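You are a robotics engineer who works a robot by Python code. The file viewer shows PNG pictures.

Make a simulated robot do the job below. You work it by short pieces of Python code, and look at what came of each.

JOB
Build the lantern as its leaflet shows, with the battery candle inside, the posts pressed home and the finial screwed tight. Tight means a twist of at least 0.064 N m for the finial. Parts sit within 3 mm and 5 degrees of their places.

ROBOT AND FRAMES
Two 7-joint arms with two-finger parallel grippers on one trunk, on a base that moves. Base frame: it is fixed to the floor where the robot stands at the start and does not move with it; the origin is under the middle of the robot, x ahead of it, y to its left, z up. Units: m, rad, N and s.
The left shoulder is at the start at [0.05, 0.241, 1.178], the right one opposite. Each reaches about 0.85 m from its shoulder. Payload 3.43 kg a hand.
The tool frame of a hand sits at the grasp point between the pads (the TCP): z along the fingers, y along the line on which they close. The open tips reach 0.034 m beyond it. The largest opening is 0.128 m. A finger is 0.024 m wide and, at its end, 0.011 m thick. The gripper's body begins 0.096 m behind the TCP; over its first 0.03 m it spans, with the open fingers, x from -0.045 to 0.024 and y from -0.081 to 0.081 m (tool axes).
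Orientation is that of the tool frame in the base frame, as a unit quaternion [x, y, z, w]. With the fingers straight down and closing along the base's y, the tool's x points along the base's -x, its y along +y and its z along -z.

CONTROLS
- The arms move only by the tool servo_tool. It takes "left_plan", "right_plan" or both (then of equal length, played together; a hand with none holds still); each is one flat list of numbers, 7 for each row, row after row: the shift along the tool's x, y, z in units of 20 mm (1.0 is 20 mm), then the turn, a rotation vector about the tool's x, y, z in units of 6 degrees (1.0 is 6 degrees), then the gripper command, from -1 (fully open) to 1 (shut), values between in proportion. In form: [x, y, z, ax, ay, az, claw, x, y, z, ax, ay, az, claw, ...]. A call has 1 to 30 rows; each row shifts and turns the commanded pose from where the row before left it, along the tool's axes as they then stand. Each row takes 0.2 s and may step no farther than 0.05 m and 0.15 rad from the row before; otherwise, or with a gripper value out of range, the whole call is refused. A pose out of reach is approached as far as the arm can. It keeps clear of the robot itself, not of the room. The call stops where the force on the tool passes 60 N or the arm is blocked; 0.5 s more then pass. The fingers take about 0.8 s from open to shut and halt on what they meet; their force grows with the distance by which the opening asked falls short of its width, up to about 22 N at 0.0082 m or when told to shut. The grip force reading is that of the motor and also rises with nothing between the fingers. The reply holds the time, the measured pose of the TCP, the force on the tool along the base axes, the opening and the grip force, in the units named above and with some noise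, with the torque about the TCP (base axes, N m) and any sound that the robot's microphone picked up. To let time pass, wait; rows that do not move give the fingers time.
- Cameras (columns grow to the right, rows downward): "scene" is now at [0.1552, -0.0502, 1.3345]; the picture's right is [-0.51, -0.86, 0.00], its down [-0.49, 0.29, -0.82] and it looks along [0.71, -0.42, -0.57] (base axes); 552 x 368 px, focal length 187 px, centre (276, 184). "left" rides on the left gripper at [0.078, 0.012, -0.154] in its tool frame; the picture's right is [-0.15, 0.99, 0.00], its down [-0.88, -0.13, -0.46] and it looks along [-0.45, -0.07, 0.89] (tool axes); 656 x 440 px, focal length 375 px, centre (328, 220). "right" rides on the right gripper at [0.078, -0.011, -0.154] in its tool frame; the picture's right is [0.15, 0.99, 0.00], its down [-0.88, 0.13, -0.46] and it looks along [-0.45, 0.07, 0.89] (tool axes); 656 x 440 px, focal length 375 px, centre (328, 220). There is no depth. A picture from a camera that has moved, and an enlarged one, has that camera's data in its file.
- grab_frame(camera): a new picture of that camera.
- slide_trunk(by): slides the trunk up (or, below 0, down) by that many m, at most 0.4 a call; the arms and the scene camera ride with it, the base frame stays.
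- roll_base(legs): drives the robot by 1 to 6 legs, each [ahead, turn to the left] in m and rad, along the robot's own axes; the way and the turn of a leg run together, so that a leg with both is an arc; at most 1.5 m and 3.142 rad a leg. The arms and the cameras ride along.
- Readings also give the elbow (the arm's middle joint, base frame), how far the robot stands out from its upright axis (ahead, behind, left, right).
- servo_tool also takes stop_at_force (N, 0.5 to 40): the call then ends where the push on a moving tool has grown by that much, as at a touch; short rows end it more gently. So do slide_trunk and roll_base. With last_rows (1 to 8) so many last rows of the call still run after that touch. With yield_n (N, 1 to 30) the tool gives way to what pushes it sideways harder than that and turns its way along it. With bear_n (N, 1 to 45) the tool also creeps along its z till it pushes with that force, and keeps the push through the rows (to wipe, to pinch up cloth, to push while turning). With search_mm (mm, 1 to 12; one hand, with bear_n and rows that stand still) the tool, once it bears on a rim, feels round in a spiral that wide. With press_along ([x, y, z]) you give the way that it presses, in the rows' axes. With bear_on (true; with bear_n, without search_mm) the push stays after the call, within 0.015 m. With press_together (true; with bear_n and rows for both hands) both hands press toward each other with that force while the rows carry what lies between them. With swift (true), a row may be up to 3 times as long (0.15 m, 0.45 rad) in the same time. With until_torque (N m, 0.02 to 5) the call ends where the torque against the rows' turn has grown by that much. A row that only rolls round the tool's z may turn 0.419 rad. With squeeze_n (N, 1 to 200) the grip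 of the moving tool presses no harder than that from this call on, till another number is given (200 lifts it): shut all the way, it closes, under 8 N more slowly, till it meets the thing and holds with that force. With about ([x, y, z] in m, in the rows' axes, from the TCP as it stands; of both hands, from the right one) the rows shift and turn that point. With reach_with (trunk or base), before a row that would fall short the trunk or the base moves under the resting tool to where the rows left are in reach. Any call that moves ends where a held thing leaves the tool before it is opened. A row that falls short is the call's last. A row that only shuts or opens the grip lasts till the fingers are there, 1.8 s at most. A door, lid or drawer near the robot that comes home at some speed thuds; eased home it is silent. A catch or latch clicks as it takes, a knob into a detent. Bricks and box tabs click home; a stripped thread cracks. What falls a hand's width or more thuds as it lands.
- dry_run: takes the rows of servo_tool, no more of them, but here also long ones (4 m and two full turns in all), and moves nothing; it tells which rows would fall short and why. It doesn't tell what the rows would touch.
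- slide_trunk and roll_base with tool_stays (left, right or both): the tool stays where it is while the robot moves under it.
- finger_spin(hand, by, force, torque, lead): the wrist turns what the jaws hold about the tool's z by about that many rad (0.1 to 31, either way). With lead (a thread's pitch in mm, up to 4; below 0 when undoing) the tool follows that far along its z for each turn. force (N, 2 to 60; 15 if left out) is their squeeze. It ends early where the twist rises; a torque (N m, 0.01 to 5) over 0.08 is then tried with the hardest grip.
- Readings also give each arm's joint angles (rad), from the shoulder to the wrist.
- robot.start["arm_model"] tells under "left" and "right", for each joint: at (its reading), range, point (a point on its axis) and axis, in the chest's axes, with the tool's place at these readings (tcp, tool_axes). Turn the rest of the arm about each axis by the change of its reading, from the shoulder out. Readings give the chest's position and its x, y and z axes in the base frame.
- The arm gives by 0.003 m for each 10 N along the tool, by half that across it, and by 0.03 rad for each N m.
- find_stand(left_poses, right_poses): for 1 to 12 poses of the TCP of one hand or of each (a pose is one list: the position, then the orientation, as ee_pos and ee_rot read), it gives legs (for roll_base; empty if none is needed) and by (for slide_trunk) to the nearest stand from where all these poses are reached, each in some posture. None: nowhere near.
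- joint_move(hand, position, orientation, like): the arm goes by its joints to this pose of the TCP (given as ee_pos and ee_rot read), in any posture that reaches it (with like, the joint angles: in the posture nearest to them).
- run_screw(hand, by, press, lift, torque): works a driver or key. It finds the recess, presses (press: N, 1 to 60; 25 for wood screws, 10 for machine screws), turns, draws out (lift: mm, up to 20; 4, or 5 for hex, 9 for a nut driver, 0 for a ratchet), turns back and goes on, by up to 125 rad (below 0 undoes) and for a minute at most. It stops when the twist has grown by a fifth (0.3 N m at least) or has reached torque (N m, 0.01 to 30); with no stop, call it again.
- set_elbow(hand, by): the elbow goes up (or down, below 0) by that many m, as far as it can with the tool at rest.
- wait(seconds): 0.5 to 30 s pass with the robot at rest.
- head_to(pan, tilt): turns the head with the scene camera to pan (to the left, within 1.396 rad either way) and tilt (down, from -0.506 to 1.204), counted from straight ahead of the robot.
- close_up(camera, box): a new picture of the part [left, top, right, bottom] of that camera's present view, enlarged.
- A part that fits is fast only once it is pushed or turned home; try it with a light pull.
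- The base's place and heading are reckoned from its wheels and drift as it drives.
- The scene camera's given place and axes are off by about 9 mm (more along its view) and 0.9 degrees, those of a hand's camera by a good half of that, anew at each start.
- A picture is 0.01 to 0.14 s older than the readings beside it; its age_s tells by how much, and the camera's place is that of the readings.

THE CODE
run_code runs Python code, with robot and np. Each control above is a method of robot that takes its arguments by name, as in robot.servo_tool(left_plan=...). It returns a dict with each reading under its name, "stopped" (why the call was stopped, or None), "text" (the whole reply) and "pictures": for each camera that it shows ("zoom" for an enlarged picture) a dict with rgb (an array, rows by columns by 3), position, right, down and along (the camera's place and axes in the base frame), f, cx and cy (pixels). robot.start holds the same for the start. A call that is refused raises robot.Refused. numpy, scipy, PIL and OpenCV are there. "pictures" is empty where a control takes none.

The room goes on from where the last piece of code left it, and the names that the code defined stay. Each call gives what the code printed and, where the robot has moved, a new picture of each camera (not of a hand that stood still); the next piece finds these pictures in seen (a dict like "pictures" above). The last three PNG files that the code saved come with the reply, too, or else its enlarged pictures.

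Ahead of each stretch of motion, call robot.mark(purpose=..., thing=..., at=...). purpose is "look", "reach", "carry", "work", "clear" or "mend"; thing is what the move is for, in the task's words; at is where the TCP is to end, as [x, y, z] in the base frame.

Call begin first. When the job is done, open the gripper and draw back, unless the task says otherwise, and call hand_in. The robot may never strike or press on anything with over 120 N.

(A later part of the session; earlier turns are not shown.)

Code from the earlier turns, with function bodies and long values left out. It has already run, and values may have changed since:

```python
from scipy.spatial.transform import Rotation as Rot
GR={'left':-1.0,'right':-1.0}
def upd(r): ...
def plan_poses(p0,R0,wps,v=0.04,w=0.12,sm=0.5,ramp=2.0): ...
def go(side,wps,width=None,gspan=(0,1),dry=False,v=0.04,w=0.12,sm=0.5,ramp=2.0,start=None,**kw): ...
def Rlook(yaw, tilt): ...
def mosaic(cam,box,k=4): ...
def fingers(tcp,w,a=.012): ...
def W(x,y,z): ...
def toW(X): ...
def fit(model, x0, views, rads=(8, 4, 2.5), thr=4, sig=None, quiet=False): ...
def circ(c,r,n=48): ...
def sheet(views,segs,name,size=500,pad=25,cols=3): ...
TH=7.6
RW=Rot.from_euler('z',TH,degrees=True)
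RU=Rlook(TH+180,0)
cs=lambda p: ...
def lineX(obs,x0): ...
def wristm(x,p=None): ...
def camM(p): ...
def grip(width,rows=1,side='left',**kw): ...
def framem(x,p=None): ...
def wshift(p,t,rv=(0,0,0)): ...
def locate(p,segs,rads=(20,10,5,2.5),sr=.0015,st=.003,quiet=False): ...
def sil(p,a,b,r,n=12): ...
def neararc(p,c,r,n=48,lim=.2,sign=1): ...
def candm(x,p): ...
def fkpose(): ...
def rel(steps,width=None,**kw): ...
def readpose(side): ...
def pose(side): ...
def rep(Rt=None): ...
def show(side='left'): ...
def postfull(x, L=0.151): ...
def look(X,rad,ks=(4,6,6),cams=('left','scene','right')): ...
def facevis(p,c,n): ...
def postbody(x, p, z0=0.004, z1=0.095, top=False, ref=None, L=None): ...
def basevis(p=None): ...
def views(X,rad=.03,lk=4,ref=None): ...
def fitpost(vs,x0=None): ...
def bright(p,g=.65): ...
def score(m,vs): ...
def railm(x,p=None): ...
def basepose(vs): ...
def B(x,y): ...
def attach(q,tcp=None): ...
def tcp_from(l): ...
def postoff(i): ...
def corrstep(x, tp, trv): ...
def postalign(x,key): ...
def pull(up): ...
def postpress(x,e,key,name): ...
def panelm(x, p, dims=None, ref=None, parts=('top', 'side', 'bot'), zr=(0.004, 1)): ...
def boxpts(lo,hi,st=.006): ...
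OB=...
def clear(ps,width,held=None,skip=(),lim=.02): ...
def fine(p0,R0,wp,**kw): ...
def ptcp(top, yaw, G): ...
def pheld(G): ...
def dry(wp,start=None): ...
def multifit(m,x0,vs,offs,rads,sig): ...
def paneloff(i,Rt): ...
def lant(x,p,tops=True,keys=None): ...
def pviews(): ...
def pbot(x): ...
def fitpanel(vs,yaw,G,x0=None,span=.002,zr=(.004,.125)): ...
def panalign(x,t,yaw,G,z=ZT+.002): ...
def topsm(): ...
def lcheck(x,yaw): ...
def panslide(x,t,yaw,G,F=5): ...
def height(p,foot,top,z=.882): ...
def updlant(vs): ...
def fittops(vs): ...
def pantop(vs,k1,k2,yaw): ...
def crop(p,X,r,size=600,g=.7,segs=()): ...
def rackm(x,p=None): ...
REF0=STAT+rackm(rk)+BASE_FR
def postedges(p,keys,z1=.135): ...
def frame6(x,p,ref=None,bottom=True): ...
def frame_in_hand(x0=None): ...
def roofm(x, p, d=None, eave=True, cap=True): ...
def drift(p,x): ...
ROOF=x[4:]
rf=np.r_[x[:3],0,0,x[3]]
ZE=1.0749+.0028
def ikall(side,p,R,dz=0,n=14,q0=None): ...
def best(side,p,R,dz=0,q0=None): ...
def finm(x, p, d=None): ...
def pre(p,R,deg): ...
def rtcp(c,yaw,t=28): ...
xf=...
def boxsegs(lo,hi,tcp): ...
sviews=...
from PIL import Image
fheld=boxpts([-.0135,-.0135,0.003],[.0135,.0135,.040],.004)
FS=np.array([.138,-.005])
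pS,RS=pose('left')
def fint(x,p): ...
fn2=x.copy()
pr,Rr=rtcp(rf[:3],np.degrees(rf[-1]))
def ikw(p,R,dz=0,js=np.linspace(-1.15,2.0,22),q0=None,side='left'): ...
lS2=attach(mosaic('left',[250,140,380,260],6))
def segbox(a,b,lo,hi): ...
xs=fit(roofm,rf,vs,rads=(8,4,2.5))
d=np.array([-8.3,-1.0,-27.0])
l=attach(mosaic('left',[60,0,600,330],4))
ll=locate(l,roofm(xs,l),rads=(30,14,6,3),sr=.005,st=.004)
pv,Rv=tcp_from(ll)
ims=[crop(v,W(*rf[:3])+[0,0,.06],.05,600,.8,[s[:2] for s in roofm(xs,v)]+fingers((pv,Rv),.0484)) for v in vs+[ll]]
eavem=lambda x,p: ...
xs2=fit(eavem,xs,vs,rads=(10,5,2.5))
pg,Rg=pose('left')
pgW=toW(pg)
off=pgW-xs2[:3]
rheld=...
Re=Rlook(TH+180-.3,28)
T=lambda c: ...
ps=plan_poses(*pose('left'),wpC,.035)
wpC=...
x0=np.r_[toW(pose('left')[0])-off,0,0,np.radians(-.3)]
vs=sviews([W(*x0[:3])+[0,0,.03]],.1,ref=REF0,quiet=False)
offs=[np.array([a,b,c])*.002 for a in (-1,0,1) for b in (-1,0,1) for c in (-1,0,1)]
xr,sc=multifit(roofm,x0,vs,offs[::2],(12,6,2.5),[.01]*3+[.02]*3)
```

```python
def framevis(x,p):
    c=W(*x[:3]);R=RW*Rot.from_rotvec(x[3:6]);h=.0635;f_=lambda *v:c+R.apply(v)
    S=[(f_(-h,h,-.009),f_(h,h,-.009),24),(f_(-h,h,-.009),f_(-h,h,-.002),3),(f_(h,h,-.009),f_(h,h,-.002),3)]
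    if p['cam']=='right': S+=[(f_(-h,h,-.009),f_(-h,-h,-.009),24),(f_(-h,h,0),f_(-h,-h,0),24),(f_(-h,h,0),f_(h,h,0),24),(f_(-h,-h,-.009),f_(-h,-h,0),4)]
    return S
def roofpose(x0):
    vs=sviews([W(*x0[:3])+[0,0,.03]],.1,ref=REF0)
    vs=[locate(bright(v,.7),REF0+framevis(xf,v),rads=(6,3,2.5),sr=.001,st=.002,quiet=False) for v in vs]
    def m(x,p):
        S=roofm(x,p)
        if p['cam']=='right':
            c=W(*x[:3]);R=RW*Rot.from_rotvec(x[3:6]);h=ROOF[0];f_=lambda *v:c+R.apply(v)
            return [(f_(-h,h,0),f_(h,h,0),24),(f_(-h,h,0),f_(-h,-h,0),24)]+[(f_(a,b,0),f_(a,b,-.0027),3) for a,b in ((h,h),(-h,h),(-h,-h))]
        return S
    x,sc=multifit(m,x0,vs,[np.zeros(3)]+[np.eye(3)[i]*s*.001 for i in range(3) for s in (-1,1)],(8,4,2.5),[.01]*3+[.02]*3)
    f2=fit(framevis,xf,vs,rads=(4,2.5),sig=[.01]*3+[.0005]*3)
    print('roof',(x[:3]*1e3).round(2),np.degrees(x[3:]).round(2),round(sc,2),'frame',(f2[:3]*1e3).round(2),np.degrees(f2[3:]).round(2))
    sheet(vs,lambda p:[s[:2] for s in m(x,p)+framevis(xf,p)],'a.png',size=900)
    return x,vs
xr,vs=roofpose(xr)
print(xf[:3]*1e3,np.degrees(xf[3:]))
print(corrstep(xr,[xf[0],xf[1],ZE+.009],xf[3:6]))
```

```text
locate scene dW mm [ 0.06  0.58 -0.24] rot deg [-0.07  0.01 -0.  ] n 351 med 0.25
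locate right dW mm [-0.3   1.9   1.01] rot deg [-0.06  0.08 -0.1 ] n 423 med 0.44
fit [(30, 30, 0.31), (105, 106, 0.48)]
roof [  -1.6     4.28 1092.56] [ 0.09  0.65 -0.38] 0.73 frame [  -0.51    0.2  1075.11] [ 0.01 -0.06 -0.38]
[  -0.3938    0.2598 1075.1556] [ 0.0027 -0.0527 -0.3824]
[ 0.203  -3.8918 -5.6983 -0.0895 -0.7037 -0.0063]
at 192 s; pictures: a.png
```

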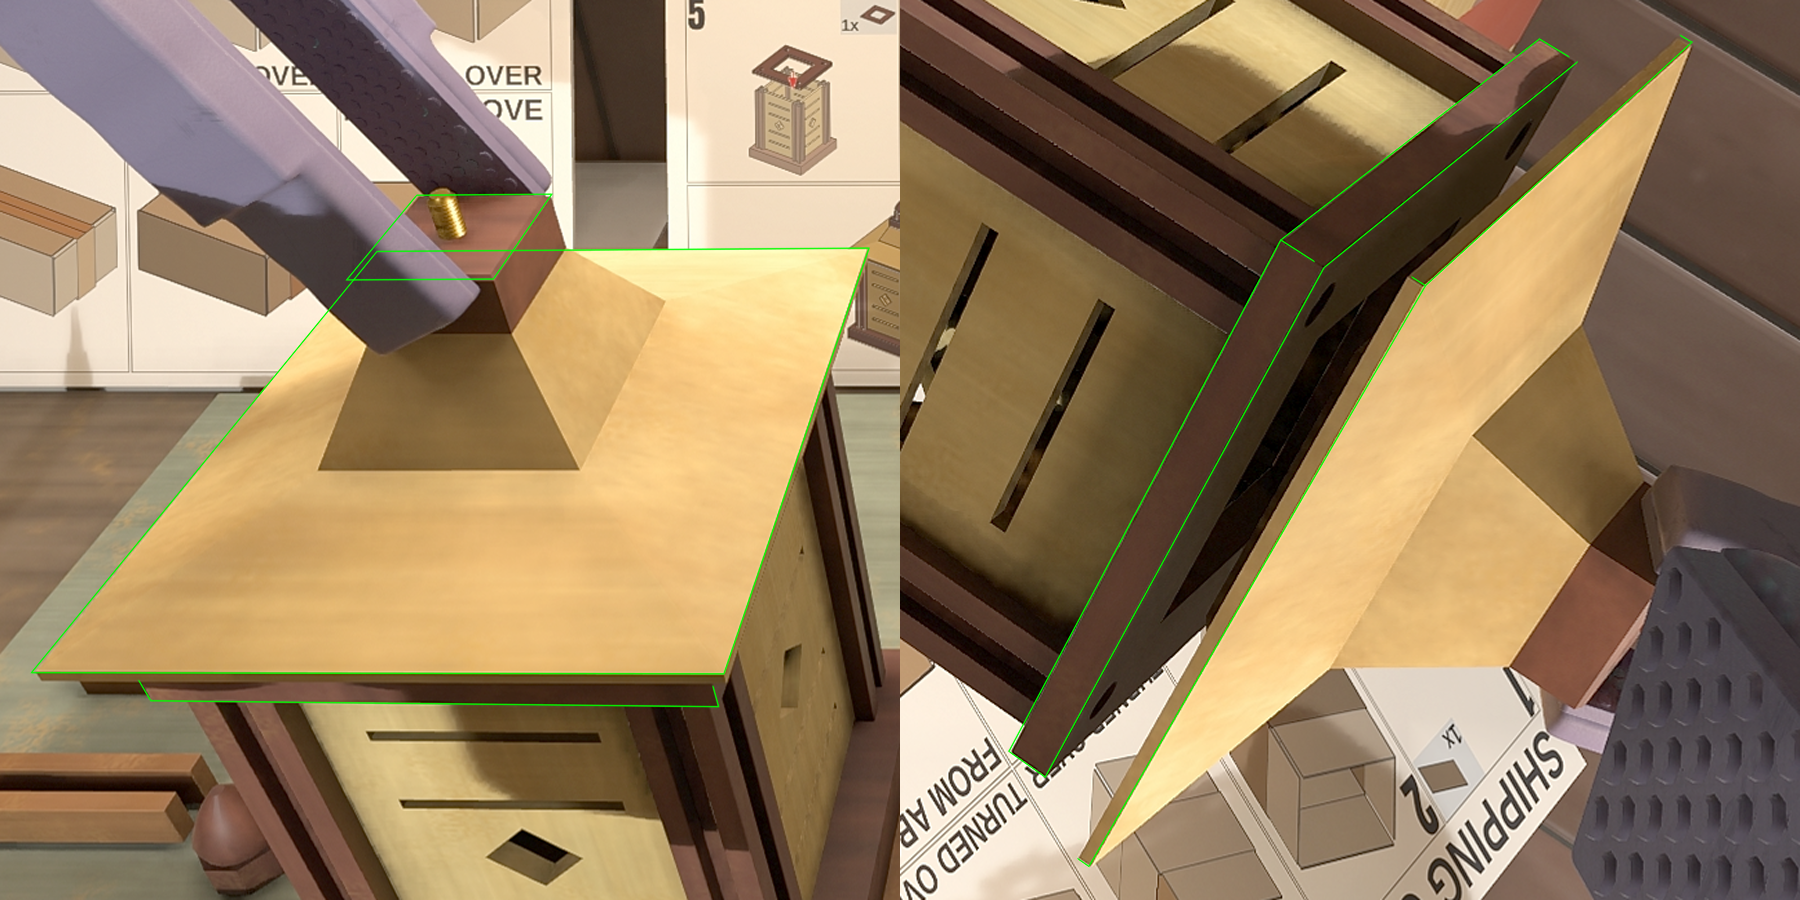

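```python
rel([(0.2,-2.0,-2.7,0,-.25,0),(0.15,-1.8,-2.7,0,-.22,0)]);rep(Re)
xr,vs=roofpose(np.r_[xf[0],xf[1],xr[2]-.0054,xf[3:6]])
print(corrstep(xr,[xf[0],xf[1],ZE],xf[3:6]))
```

```text
t 193.2 stop None | F [0.0, -0.6, -2.5] M [0.02, -0.03, 0.0] w 0.0318 gf 21.9 q [1.918, 1.532, -1.197, 2.026, 2.189, -1.766, -0.424] chest [0.5823, 0.1865, 1.1781]
  readW [ 0.0127 -0.0003  1.1681] fkW [ 0.0119 -0.0005  1.1683] roterrW [-0.09 -0.4   0.04] [-0.07 -0.39  0.  ] elbowW [0.32  0.135 1.196] FW [-0.1 -0.6 -2.5]
locate scene dW mm [0.13 0.09 0.05] rot deg [-0.01  0.01 -0.01] n 350 med 0.21
locate right dW mm [-0.09  0.89  0.48] rot deg [-0.02  0.03 -0.05] n 427 med 0.42
fit [(29, 30, 0.22), (105, 106, 0.42)]
roof [   0.18    0.33 1086.06] [ 0.11  0.04 -0.35] 0.74 frame [  -0.5     0.21 1075.13] [-0.   -0.05 -0.38]
[-0.7098  0.0788 -8.3374 -0.1095 -0.0933 -0.0369]
at 193 s; pictures: scene, left, a.png
```

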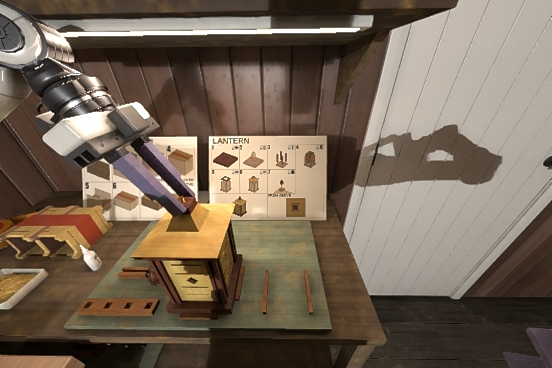

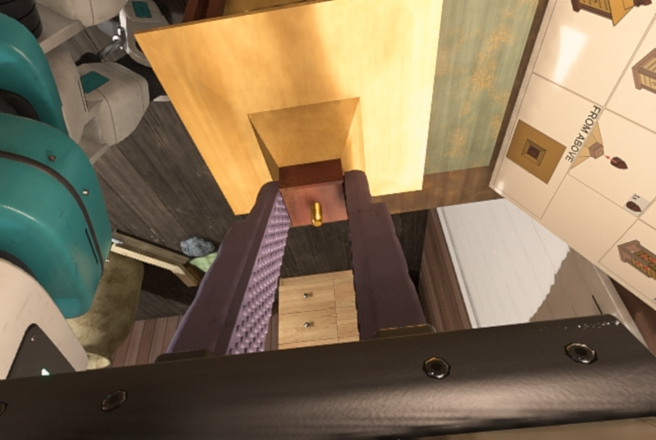

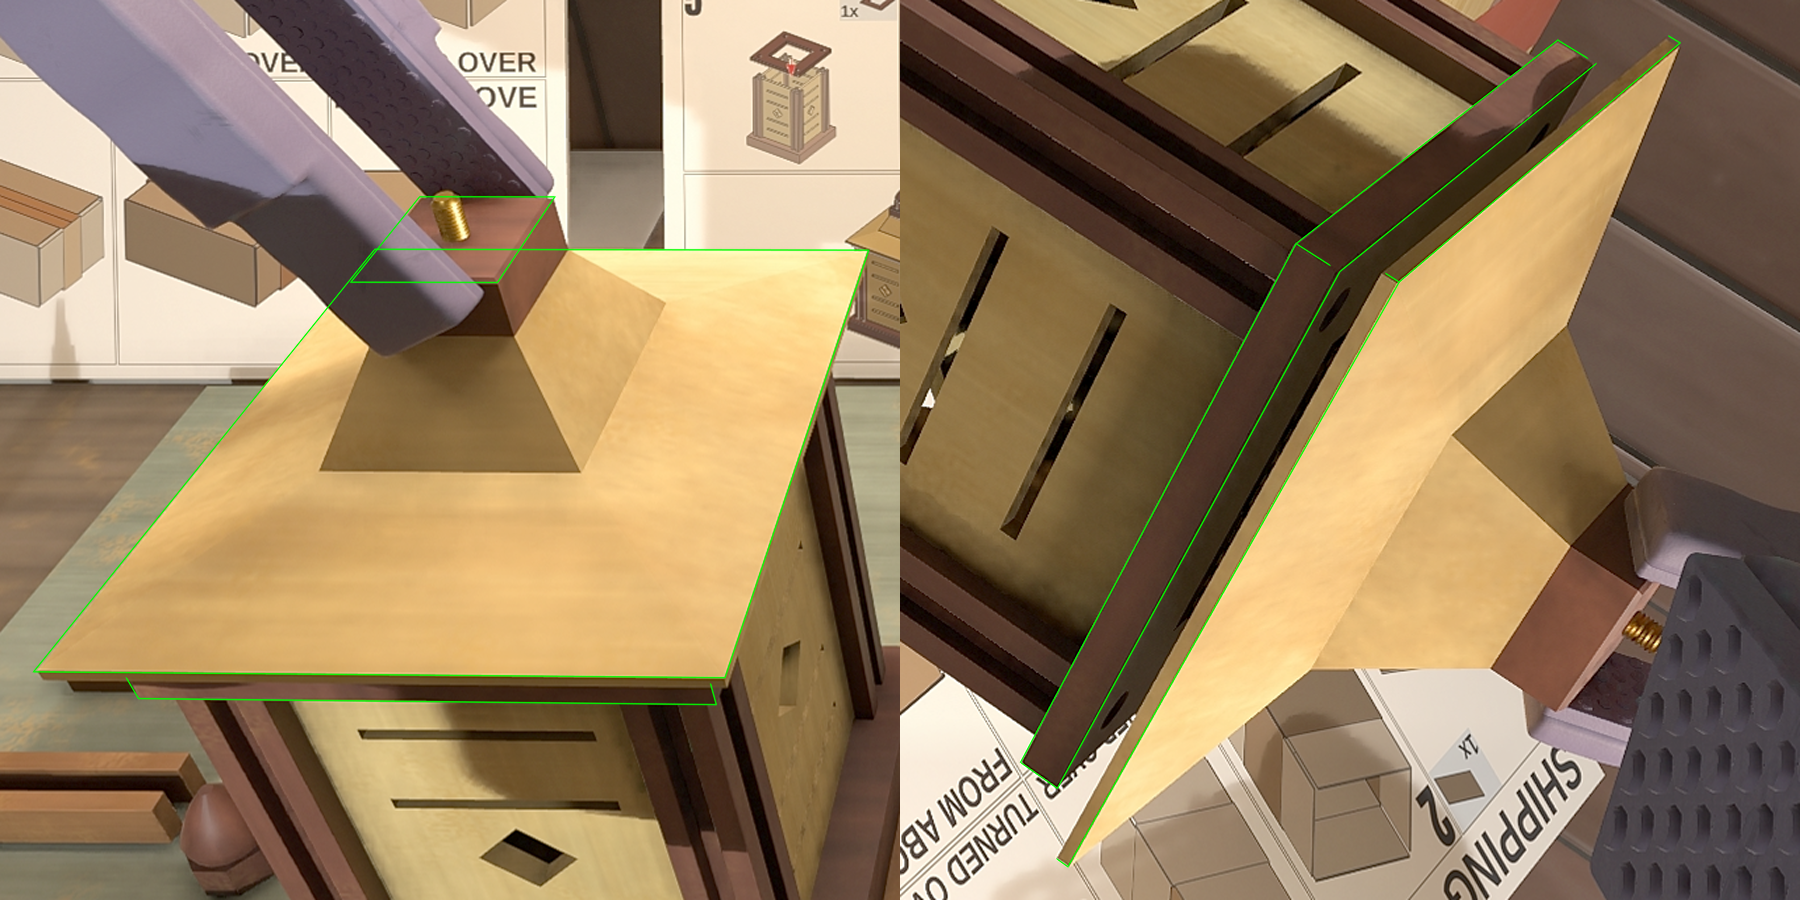

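```python
r=rel([(-.55,0,-1.5),(0,0,-2.5),(0,0,-2.5),(0,0,-1.5),(0,0,-1.2),(0,0,-1),(0,0,-1),(0,0,-1)],stop_at_force=6);rep(Re)
xr,vs=roofpose(np.r_[xf[0],xf[1],toW(pose('left')[0])[2]-.0822,xf[3:6]])
```

```text
t 195.3 stop stopped in row 8 (left hand): the force on the tool changed by as much as was asked; the commanded pose now lies on the row's line, as far along as the tool got | F [0.7, 0.6, -0.3] M [0.02, 0.03, 0.0] w 0.0318 gf 21.6 q [1.899, 1.552, -1.204, 2.046, 2.182, -1.74, -0.438] chest [0.5824, 0.1867, 1.1781]
  readW [ 0.0127 -0.0007  1.1594] fkW [ 0.0115 -0.0002  1.16  ] roterrW [ 0.01 -0.18 -0.1 ] [-0.1  -0.15  0.02] elbowW [0.321 0.136 1.192] FW [ 0.8  0.5 -0.3]
  >> stopped in row 8 (left hand): the force on the tool changed by as much as was asked; the commanded pose now lies on the row's line, as far along as the tool got
locate scene dW mm [-0.08  0.8  -0.46] rot deg [-0.11 -0.01  0.  ] n 345 med 0.22
locate right dW mm [-0.13  0.22  0.46] rot deg [ 0.03  0.01 -0.02] n 416 med 0.46
fit [(25, 30, 0.07), (88, 106, 0.69)]
roof [  -0.86    0.41 1077.73] [ 0.14  0.05 -0.34] 0.74 frame [  -0.49    0.12 1074.99] [-0.   -0.05 -0.38]
at 195 s; pictures: scene, left, a.png
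```

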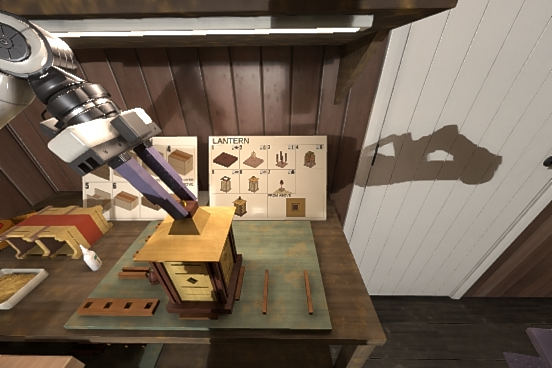

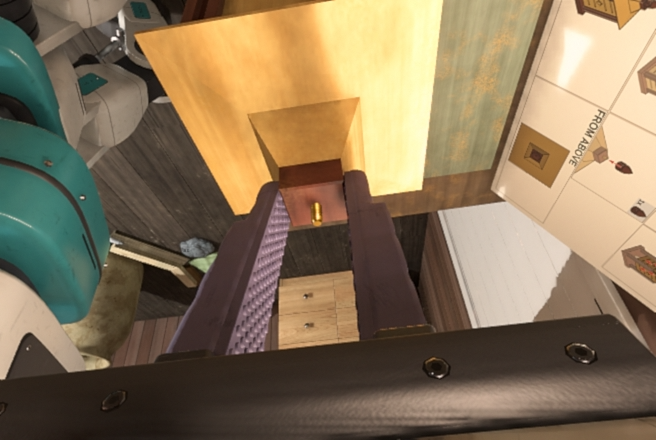

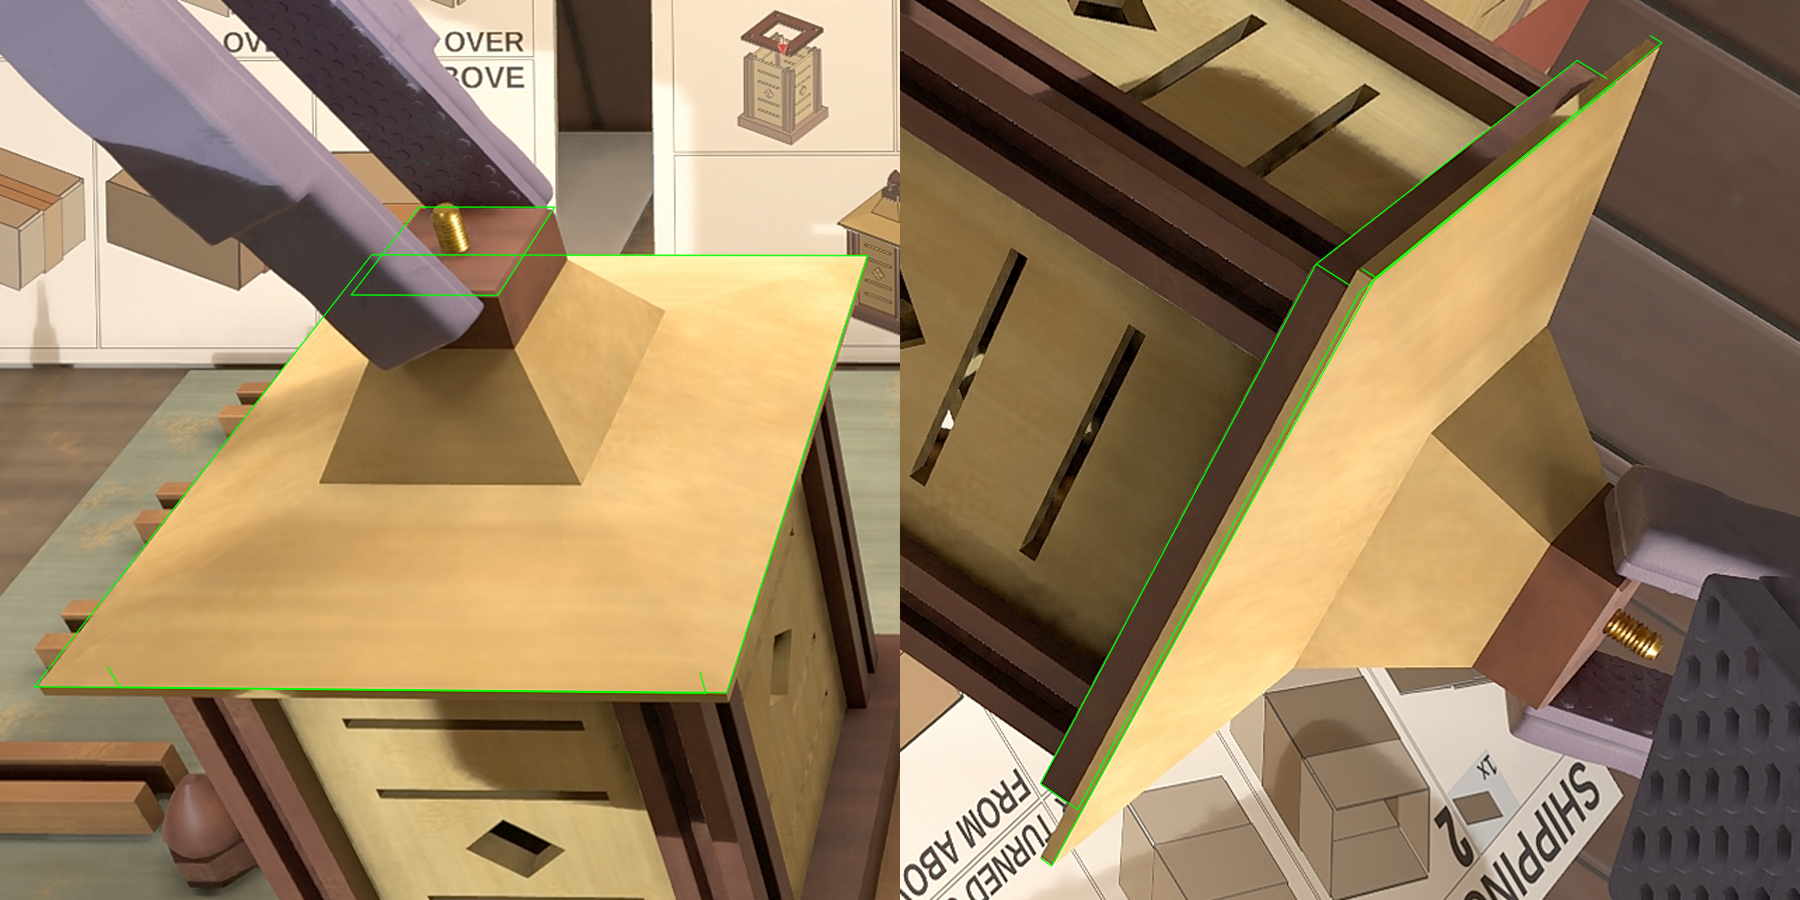

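```python
stud=W(xr[0],xr[1],xr[2]+ROOF[2]+.005)
ims=[crop(v,stud,.009,700,.8,[(W(xr[0],xr[1],xr[2]+ROOF[2]+k*.002)+.0032*np.cross([0,0,1],v['along'])/np.linalg.norm(np.cross([0,0,1],v['along'])),W(xr[0],xr[1],xr[2]+ROOF[2]+k*.002)+.0045*np.cross([0,0,1],v['along'])/np.linalg.norm(np.cross([0,0,1],v['along']))) for k in range(7)]) for v in vs]
Image.fromarray(np.concatenate(ims,1)).save('a.png')
print([toW(v['position']) for v in vs])
OB['eave']=([-.073,-.072,1.074],[.072,.073,1.082]);OB['roof1']=([-.056,-.056,1.074],[.056,.056,1.091]);OB['roof2']=([-.036,-.036,1.074],[.036,.036,1.105]);OB['roof3']=([-.025,-.025,1.074],[.025,.025,1.12]);OB['cap']=([-.017,-.016,1.12],[.016,.017,1.136]);OB['stud']=([-.004,-.003,1.136],[.003,.004,1.147])
pre_=[(W(.04,.002,1.165),Re),(W(.13,.005,1.13),Rlook(TH+180,8)),(W(FS[0],FS[1],1.02),RU),(W(FS[0],FS[1],.934),RU)]
print(dry(pre_))
for hd in (0,-10,-20,-30,-45):
    Rs=Rot.from_rotvec(RW.apply(np.radians([-1,0,0])))*Rlook(TH+180+hd,0)
    print(hd);dry(pre_+[(W(FS[0],FS[1],1.03),RU),(W(.125,.02,1.14),Rs),(W(.05,.015,1.195),Rs),(W(0,0,1.19),Rs)]+[(W(0,0,1.185),Rs*Rot.from_euler('z',a,degrees=True)) for a in (0,45,90,110)])
for o in ikw(W(0,0,1.19),RU,js=np.linspace(-1.15,2.96,28),q0=[2.5,1.1,-2,2,2.2,-1.8,-.4]): print(round(o[0],2),o[1].round(2),o[2].round(3),o[3].round(3))
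```

```text
[array([-0.1717,  0.2677,  1.3434]), array([-0.5473,  0.3269,  1.1705])]
  dry: every row is in reach
True
0
  dry: every row is in reach
-10
  dry: every row is in reach
-20
  dry: every row is in reach
-30
  dry: every row is in reach
-45
  dry: every row is in reach
0.01 [-0.69  2.01  1.38  1.92  2.16 -2.   -0.25] [0.256 0.083 1.291] [ 0.    -0.     1.426]
0.07 [-0.54  2.03  1.19  1.92  2.19 -1.94 -0.29] [0.259 0.096 1.307] [ 0.    -0.     1.426]
0.13 [-0.39  2.07  1.    1.92  2.22 -1.88 -0.35] [0.26  0.111 1.324] [ 0.    -0.     1.426]
0.21 [-0.24  2.13  0.8   1.92  2.27 -1.8  -0.41] [0.259 0.13  1.346] [ 0.    -0.     1.426]
0.31 [-0.08  2.24  0.57  1.92  2.35 -1.69 -0.51] [0.252 0.157 1.376] [ 0.    -0.     1.426]
0.09 [ 0.07  2.48  0.27  1.92  2.53 -1.52 -0.72] [0.219 0.206 1.426] [ 0.    -0.     1.426]
0.03 [ 2.5   1.12 -1.83  1.92  2.17 -1.98 -0.27] [0.257 0.087 1.297] [ 0.    -0.     1.426]
0.09 [ 2.66  1.1  -2.02  1.92  2.2  -1.92 -0.31] [0.26  0.101 1.313] [ 0.    -0.     1.426]
0.16 [ 2.81  1.06 -2.21  1.92  2.24 -1.85 -0.37] [0.26  0.117 1.332] [ 0.    -0.     1.426]
0.01 [ 2.96  0.98 -2.42  1.92  2.3  -1.76 -0.44] [0.258 0.138 1.356] [ 0.    -0.     1.426]
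at 195 s; pictures: scene, a.png
```

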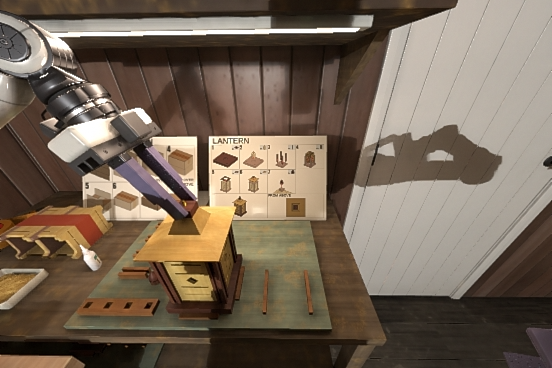

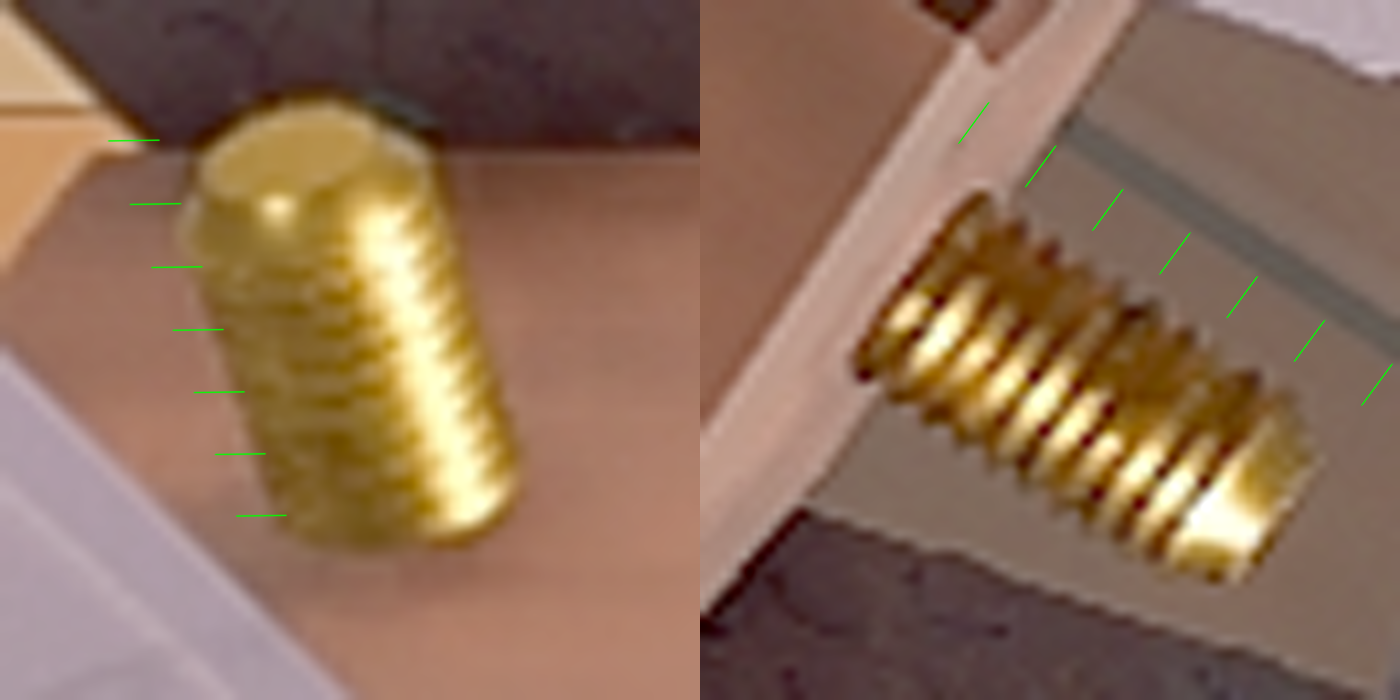

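```python
wp1=[(W(.05,.001,1.165),Re),(W(.135,.005,1.135),Rlook(TH+180,10)),(W(FS[0],FS[1],1.03),RU),(W(FS[0],FS[1],.943),RU)]
ps=plan_poses(*pose('left'),wp1);print(len(ps))
clear(fine(*pose('left'),wp1),.044)
print(dry(ps))
```

```text
11
  clear: [(('fing', 'roof3'), np.float64(4.6), 0), (('fing', 'cap'), np.float64(4.9), 0), (('fing', 'finial'), np.float64(8.5), 28), (('fing', 'slot0'), np.float64(13.1), 32), (('fing', 'board'), np.float64(13.4), 32), (('wrist', 'shelf'), np.float64(13.7), 6), (('fing', 'rack'), np.float64(17.0), 32), (('fing', 'stud'), np.float64(17.9), 0), (('fing', 'roof2'), np.float64(19.6), 0)]
  dry: every row is in reach
True
at 195 s; pictures: scene
```

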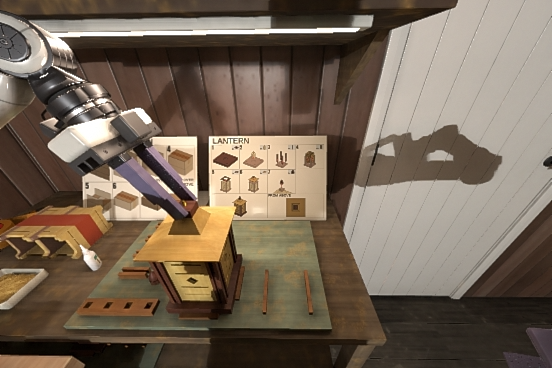

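```python
robot.mark(purpose='clear',thing='roof',at=[float(x) for x in W(.05,.001,1.165)])
grip(.046)
robot.mark(purpose='reach',thing='finial',at=[float(x) for x in W(FS[0],FS[1],.933)])
r=go('left',wp1);rep()
def fin_rel(z0=None,name='b.png'):
    # finial's pose as seen by the hand camera, in the FK frame
    p,R=pose('left');l=bright(attach(mosaic('left',[250,130,380,260],6)),.6)
    def m(x,q):
        c=W(*x[:3]);Rr_=RW*Rot.from_rotvec([x[3],x[4],0])
        return finm(x,q)+circ(c+Rr_.apply([0,0,.0356]),.00195,16)
    x,sc=multifit(m,np.r_[fn2[:3],0,0,fn2[5]],[l],[np.array([a,b,0])*.001 for a in (-2,-1,0,1,2) for b in (-2,-1,0,1,2)],(10,5,2.5),[.01,.01,.002,.0003,.0003,.05])
    print('finial',x[:3],np.degrees(x[3:]),round(sc,2),'in tool',R.inv().apply(W(*x[:3])-p)*1e3)
    sheet([l],lambda q:[s[:2] for s in m(x,q)],name,size=700,pad=120);return x,m
xq,finm2=fin_rel()
x_=fit(finm2,np.r_[fn2[:3],0,0,fn2[5]],[bright(lS2,.6)],rads=(14,8,4,2.5),sig=[.01,.01,.002,.0003,.0003,.05]);print('at set-down',x_[:3],np.degrees(x_[3:]),RS.inv().apply(W(*x_[:3])-pS)*1e3)
xr,vs=roofpose(xr)
```

```text
t 195.8 stop None | F [0.1, -0.1, 0.7] M [-0.02, 0.02, 0.02] w 0.0457 gf 0.1 q [1.899, 1.552, -1.204, 2.046, 2.182, -1.74, -0.438] chest [0.5824, 0.1867, 1.1781]
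t 198.5 stop None | F [0.3, 0.6, 0.4] M [-0.02, 0.0, -0.02] w 0.0457 gf 0.1 q [1.236, 1.827, -1.29, 2.231, 1.613, -1.485, -0.721] chest [0.5824, 0.1868, 1.178]
  readW [ 0.1395 -0.0048  0.9408] fkW [ 0.1386 -0.0037  0.9421] roterrW [0.12 0.11 0.2 ] [0.12 0.13 0.14] elbowW [0.35  0.208 1.203] FW [0.4 0.6 0.4]
finial [ 0.1375 -0.0046  0.8958] [ 0.0012 -0.0001 22.2323] 0.73 in tool [-1.0536  0.9705 46.2912]
fit [(48, 59, 0.17)]
at set-down [ 0.1383 -0.0056  0.896 ] [ 0.0036 -0.0008 22.3604] [ 0.2533  0.1486 38.2375]
locate scene dW mm [-0.09  0.7  -0.43] rot deg [-0.09 -0.01  0.  ] n 346 med 0.23
locate right dW mm [-0.04  0.08  0.15] rot deg [ 0.01  0.   -0.01] n 411 med 0.49
fit [(26, 30, 0.16), (88, 106, 0.69)]
roof [  -0.89    0.4  1077.69] [ 0.12  0.09 -0.34] 0.77 frame [  -0.45    0.11 1074.99] [ 0.    0.12 -0.39]
at 199 s; pictures: scene, left, b.png, a.png
```

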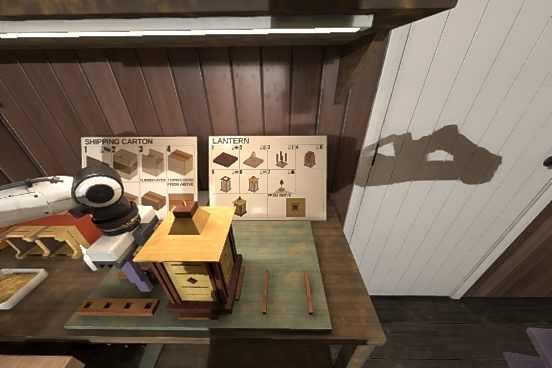

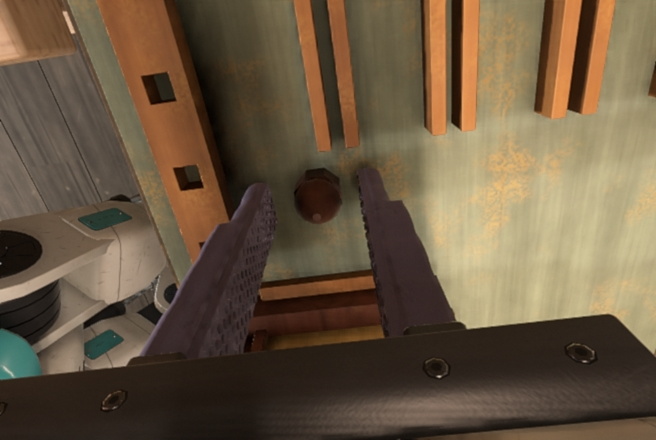

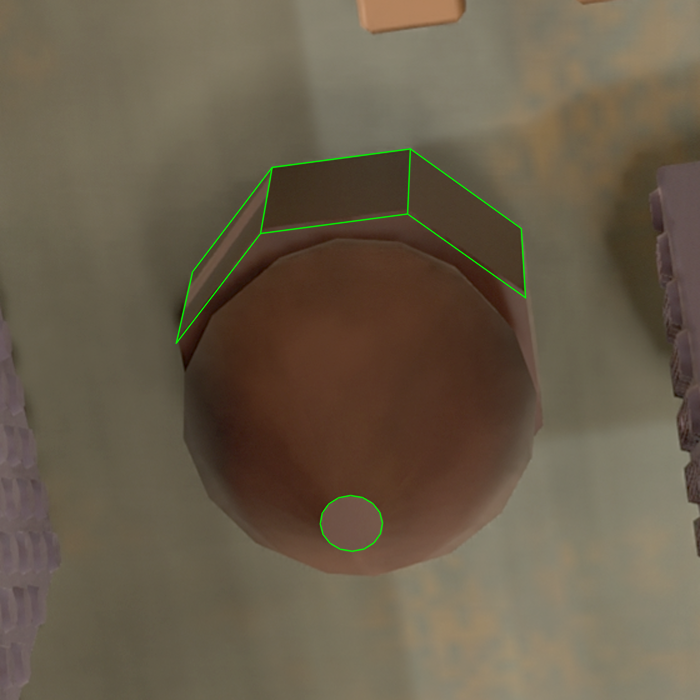

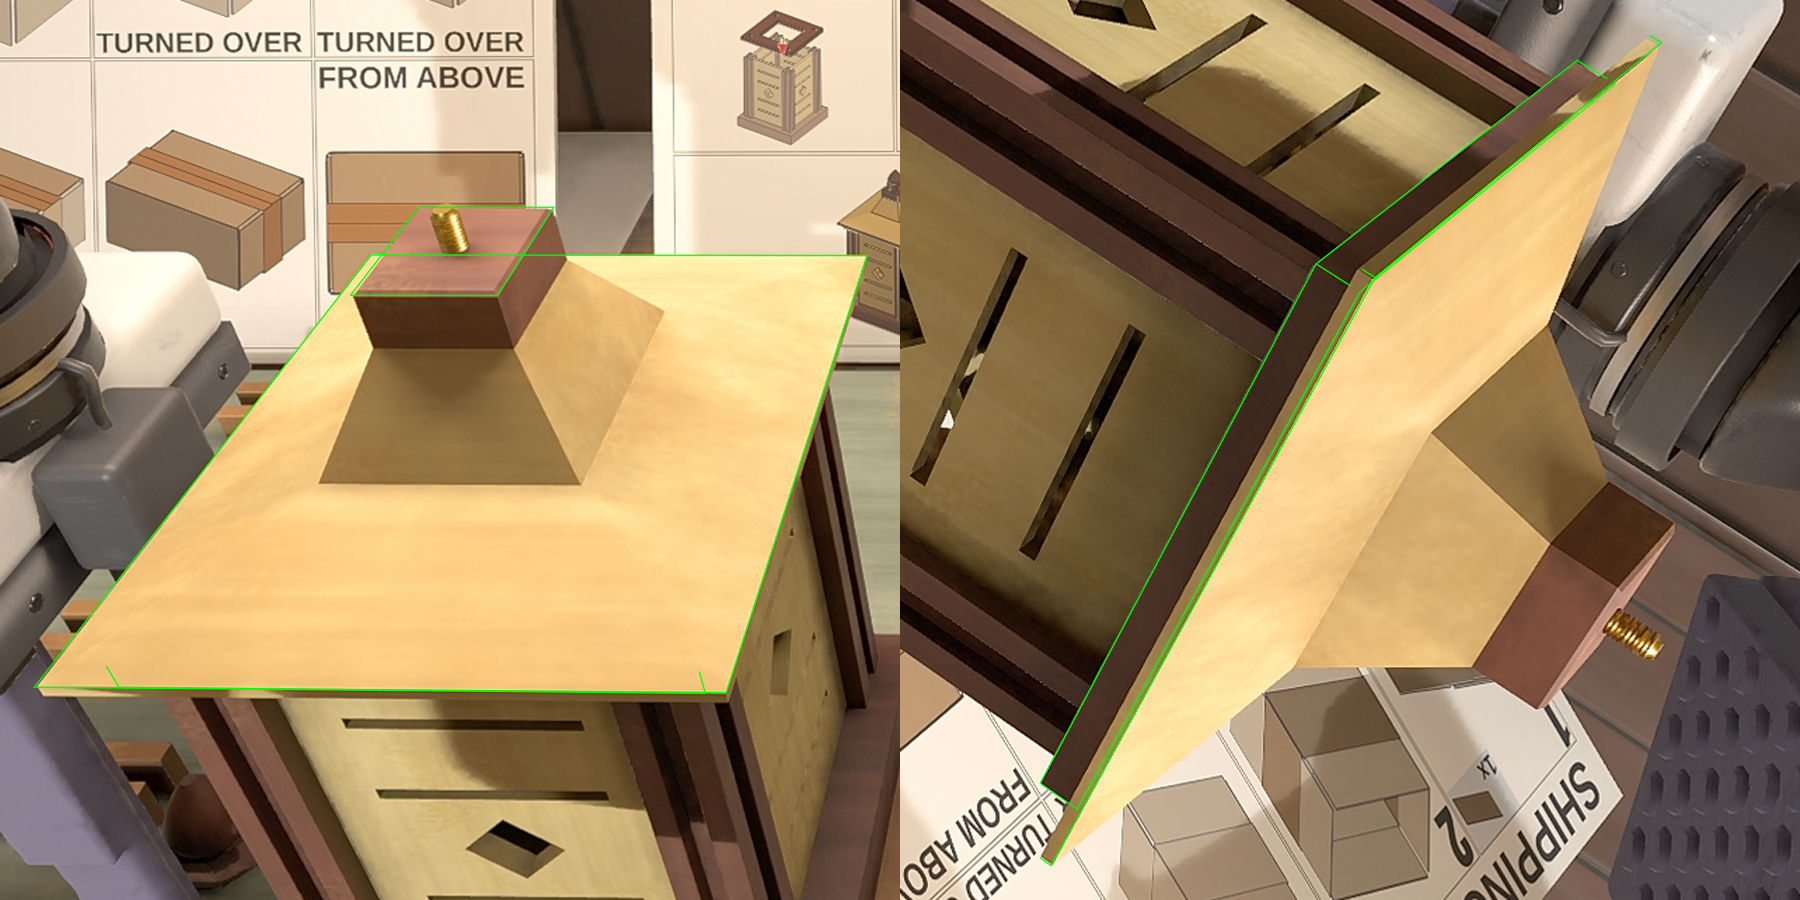

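```python
rel([(-.7,-.5,-4.6),(-.5,-.3,-4.0)]);rep()
xq,_=fin_rel()
p,R=pose('left');it=R.inv().apply(W(*xq[:3])-p)*1e3
if abs(it[0]-.15)<.5 and abs(it[1]-.15)<1:
    grip(0);rep();xq,_=fin_rel()
```

```text
t 199.2 stop None | F [-0.2, -0.1, -0.1] M [0.02, -0.02, 0.0] w 0.0457 gf 0.0 q [1.223, 1.819, -1.304, 2.229, 1.597, -1.463, -0.714] chest [0.5824, 0.1867, 1.178]
  readW [ 0.1382 -0.0049  0.9352] fkW [ 0.1372 -0.0047  0.9348] roterrW [0.12 0.11 0.2 ] [0.13 0.14 0.21] elbowW [0.351 0.205 1.204] FW [-0.2 -0.1 -0.1]
finial [ 0.1377 -0.0051  0.8959] [ 0.0008 -0.0005 22.2982] 0.72 in tool [ 0.6671  0.4441 38.8889]
at 199 s; pictures: scene, left, b.png
```

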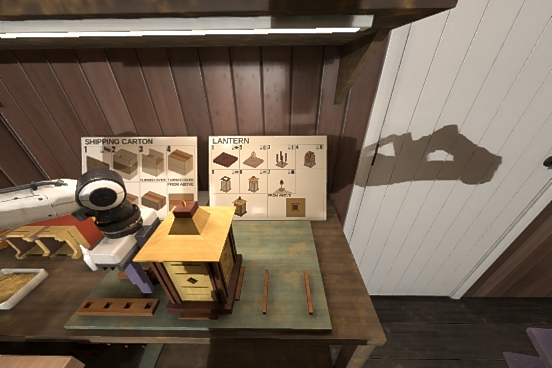

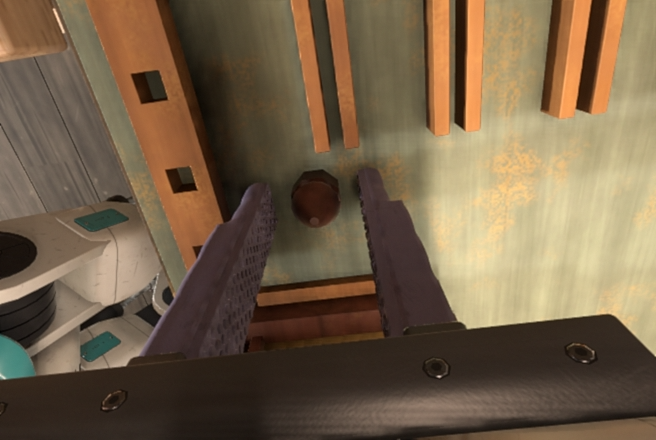

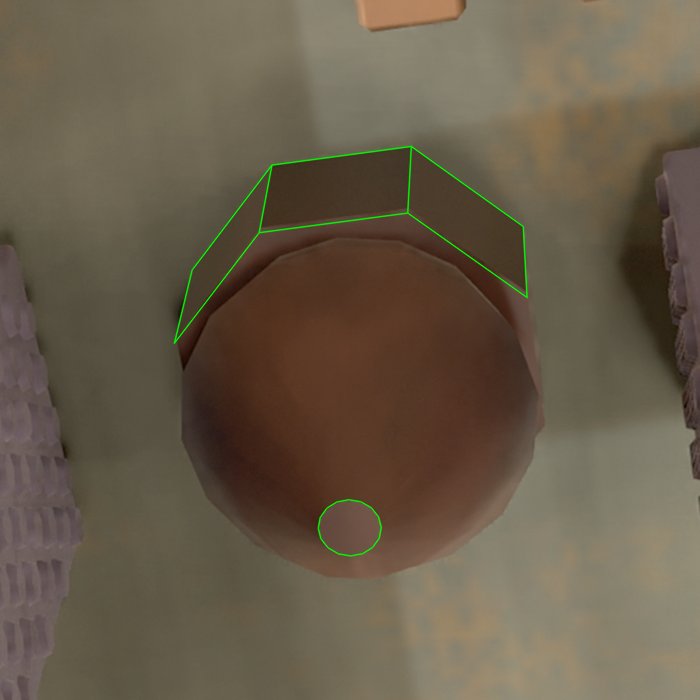

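```python
p,R=pose('left');d=R.inv().apply(RW.apply([.0004,-.0002,-.0010]))/.02
r=upd(robot.servo_tool(left_plan=[float(v) for v in list(d)+[0,0,0,GR['left']]+[0,0,0,0,0,0,1]]));GR['left']=1.0;show();rep()
xq,_=fin_rel()
p,R=pose('left');FIT=R.inv().apply(W(*xq[:3])-p)
def RS_(hd,lean): return Rot.from_rotvec(RW.apply(np.radians([-lean,0,0])))*Rlook(TH+180+hd,0)
STUD=np.array([xr[0]+.0001,xr[1]-.0001,xr[2]+ROOF[2]+.0107]);print(STUD)
Rs=RS_(-22,1.6);ph=W(*(STUD+[0,0,.006]))-Rs.apply(FIT);print(toW(ph),'wrist',toW(ph-Rs.apply([0,0,.236])))
wp2=[(W(FS[0],FS[1],1.02),RU),(W(.13,.015,1.11),RS_(-22,1.6)),(W(.065,.018,1.192),Rs),(W(.02,.008,1.195),Rs),(ph,Rs)]
ps=plan_poses(*pose('left'),wp2,.035);print(len(ps))
clear(fine(*pose('left'),wp2),.0245,fheld,skip=('finial',))
print(dry(ps))
```

```text
t 200.3 stop None | F [-0.6, -0.2, 0.2] M [0.02, 0.03, -0.01] w 0.0243 gf 22.4 q [1.218, 1.813, -1.306, 2.225, 1.59, -1.463, -0.712] chest [0.5824, 0.1868, 1.178]
  readW [ 0.1386 -0.0064  0.933 ] fkW [ 0.1377 -0.0055  0.9328] roterrW [ 0.1  -0.24  0.2 ] [ 0.22 -0.17  0.19] elbowW [0.349 0.205 1.203] FW [-0.6 -0.1  0.2]
finial [ 0.1384 -0.0057  0.8973] [ 0.0039 -0.0004 22.5022] 0.61 in tool [ 0.5406  0.3302 35.4719]
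[-0.0008  0.0003  1.1462]
[-0.0012  0.0018  1.1876] wrist [-0.0012  0.0084  1.4235]
13
  clear: [(('held', 'board'), np.float64(0.3), 0), (('held', 'stud'), np.float64(0.6), 35), (('fing', 'board'), np.float64(6.3), 0), (('cam', 'lamp'), np.float64(9.1), 31), (('fing', 'stud'), np.float64(9.2), 32), (('wrist', 'shelf'), np.float64(9.7), 35), (('held', 'cap'), np.float64(11.2), 35), (('held', 'slot0'), np.float64(11.7), 3), (('fing', 'slot0'), np.float64(13.2), 2), (('fing', 'cap'), np.float64(17.2), 35), (('body', 'eave'), np.float64(19.3), 0)]
  dry: every row is in reach
True
at 200 s; pictures: scene, left, b.png
```

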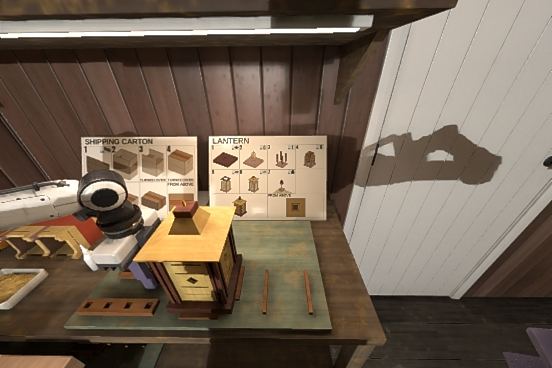

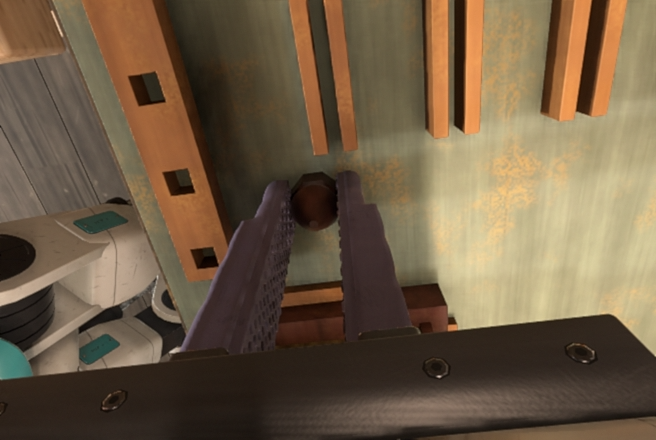

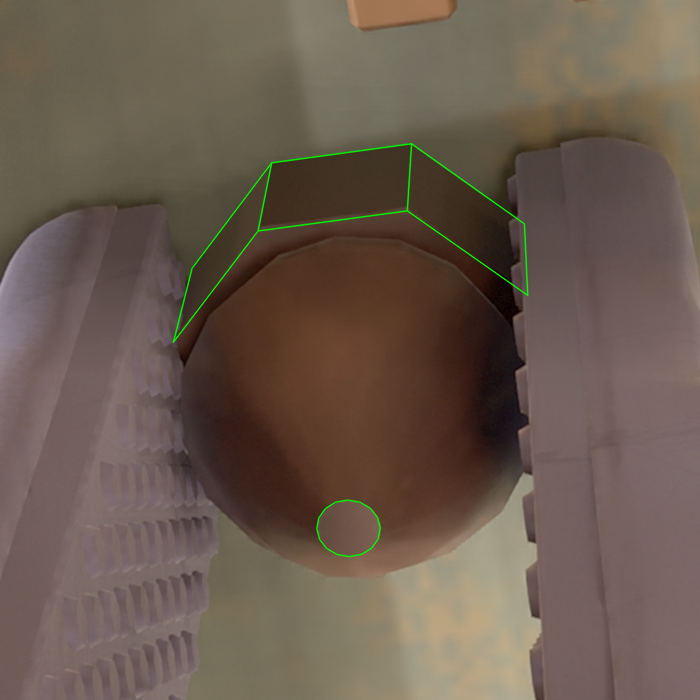

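```python
FIT=np.array([0,.0002,.0372]);fheld=boxpts([-.0135,-.0135,0.002],[.0135,.0135,.0375],.004)
lG=mosaic('left',[250,130,380,260],6)
Rs=RS_(-22,1.6);ph=W(*(STUD+[0,0,.006]))-Rs.apply(FIT)
wp2=[(W(FS[0],FS[1],1.02),RU),(W(.13,.015,1.11),Rs),(W(.068,.018,1.193),Rs),(W(.02,.007,1.194),Rs),(ph,Rs)]
clear(fine(*pose('left'),wp2),.0245,fheld,skip=('finial',))
assert dry(plan_poses(*pose('left'),wp2,.03))
robot.mark(purpose='carry',thing='finial',at=[float(x) for x in ph-[0,0,.007]])
r=go('left',wp2,v=.03,ramp=3);rep(Rs)
vs=sviews([W(*STUD),W(0,0,1.08)],.1,ref=REF0)
ims=[crop(v,W(*STUD),.035,700,.7) for v in vs]
Image.fromarray(np.concatenate(ims,1)).save('a.png')
```

```text
clear: [(('held', 'board'), np.float64(2.8), 0), (('held', 'stud'), np.float64(4.8), 35), (('fing', 'board'), np.float64(6.3), 0), (('cam', 'lamp'), np.float64(8.2), 31), (('wrist', 'shelf'), np.float64(9.5), 35), (('fing', 'stud'), np.float64(10.2), 32), (('held', 'slot0'), np.float64(11.7), 2), (('fing', 'slot0'), np.float64(13.2), 2), (('held', 'cap'), np.float64(15.4), 35), (('fing', 'cap'), np.float64(18.9), 35), (('body', 'eave'), np.float64(19.3), 0)]
  dry: every row is in reach
t 204.1 stop None | F [0.2, 0.0, 0.0] M [0.0, -0.03, 0.0] w 0.0243 gf 21.5 q [-0.009, 2.288, 0.483, 1.953, 2.377, -1.628, -0.92] chest [0.5842, 0.1852, 1.1772]
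  readW [-0.0012  0.0011  1.1893] fkW [0.0009 0.0008 1.1882] roterrW [-0.12  0.22  0.03] [-0.1  0.   0.1] elbowW [0.246 0.172 1.388] FW [ 0.2 -0.   0. ]
at 204 s; pictures: scene, left, a.png
```

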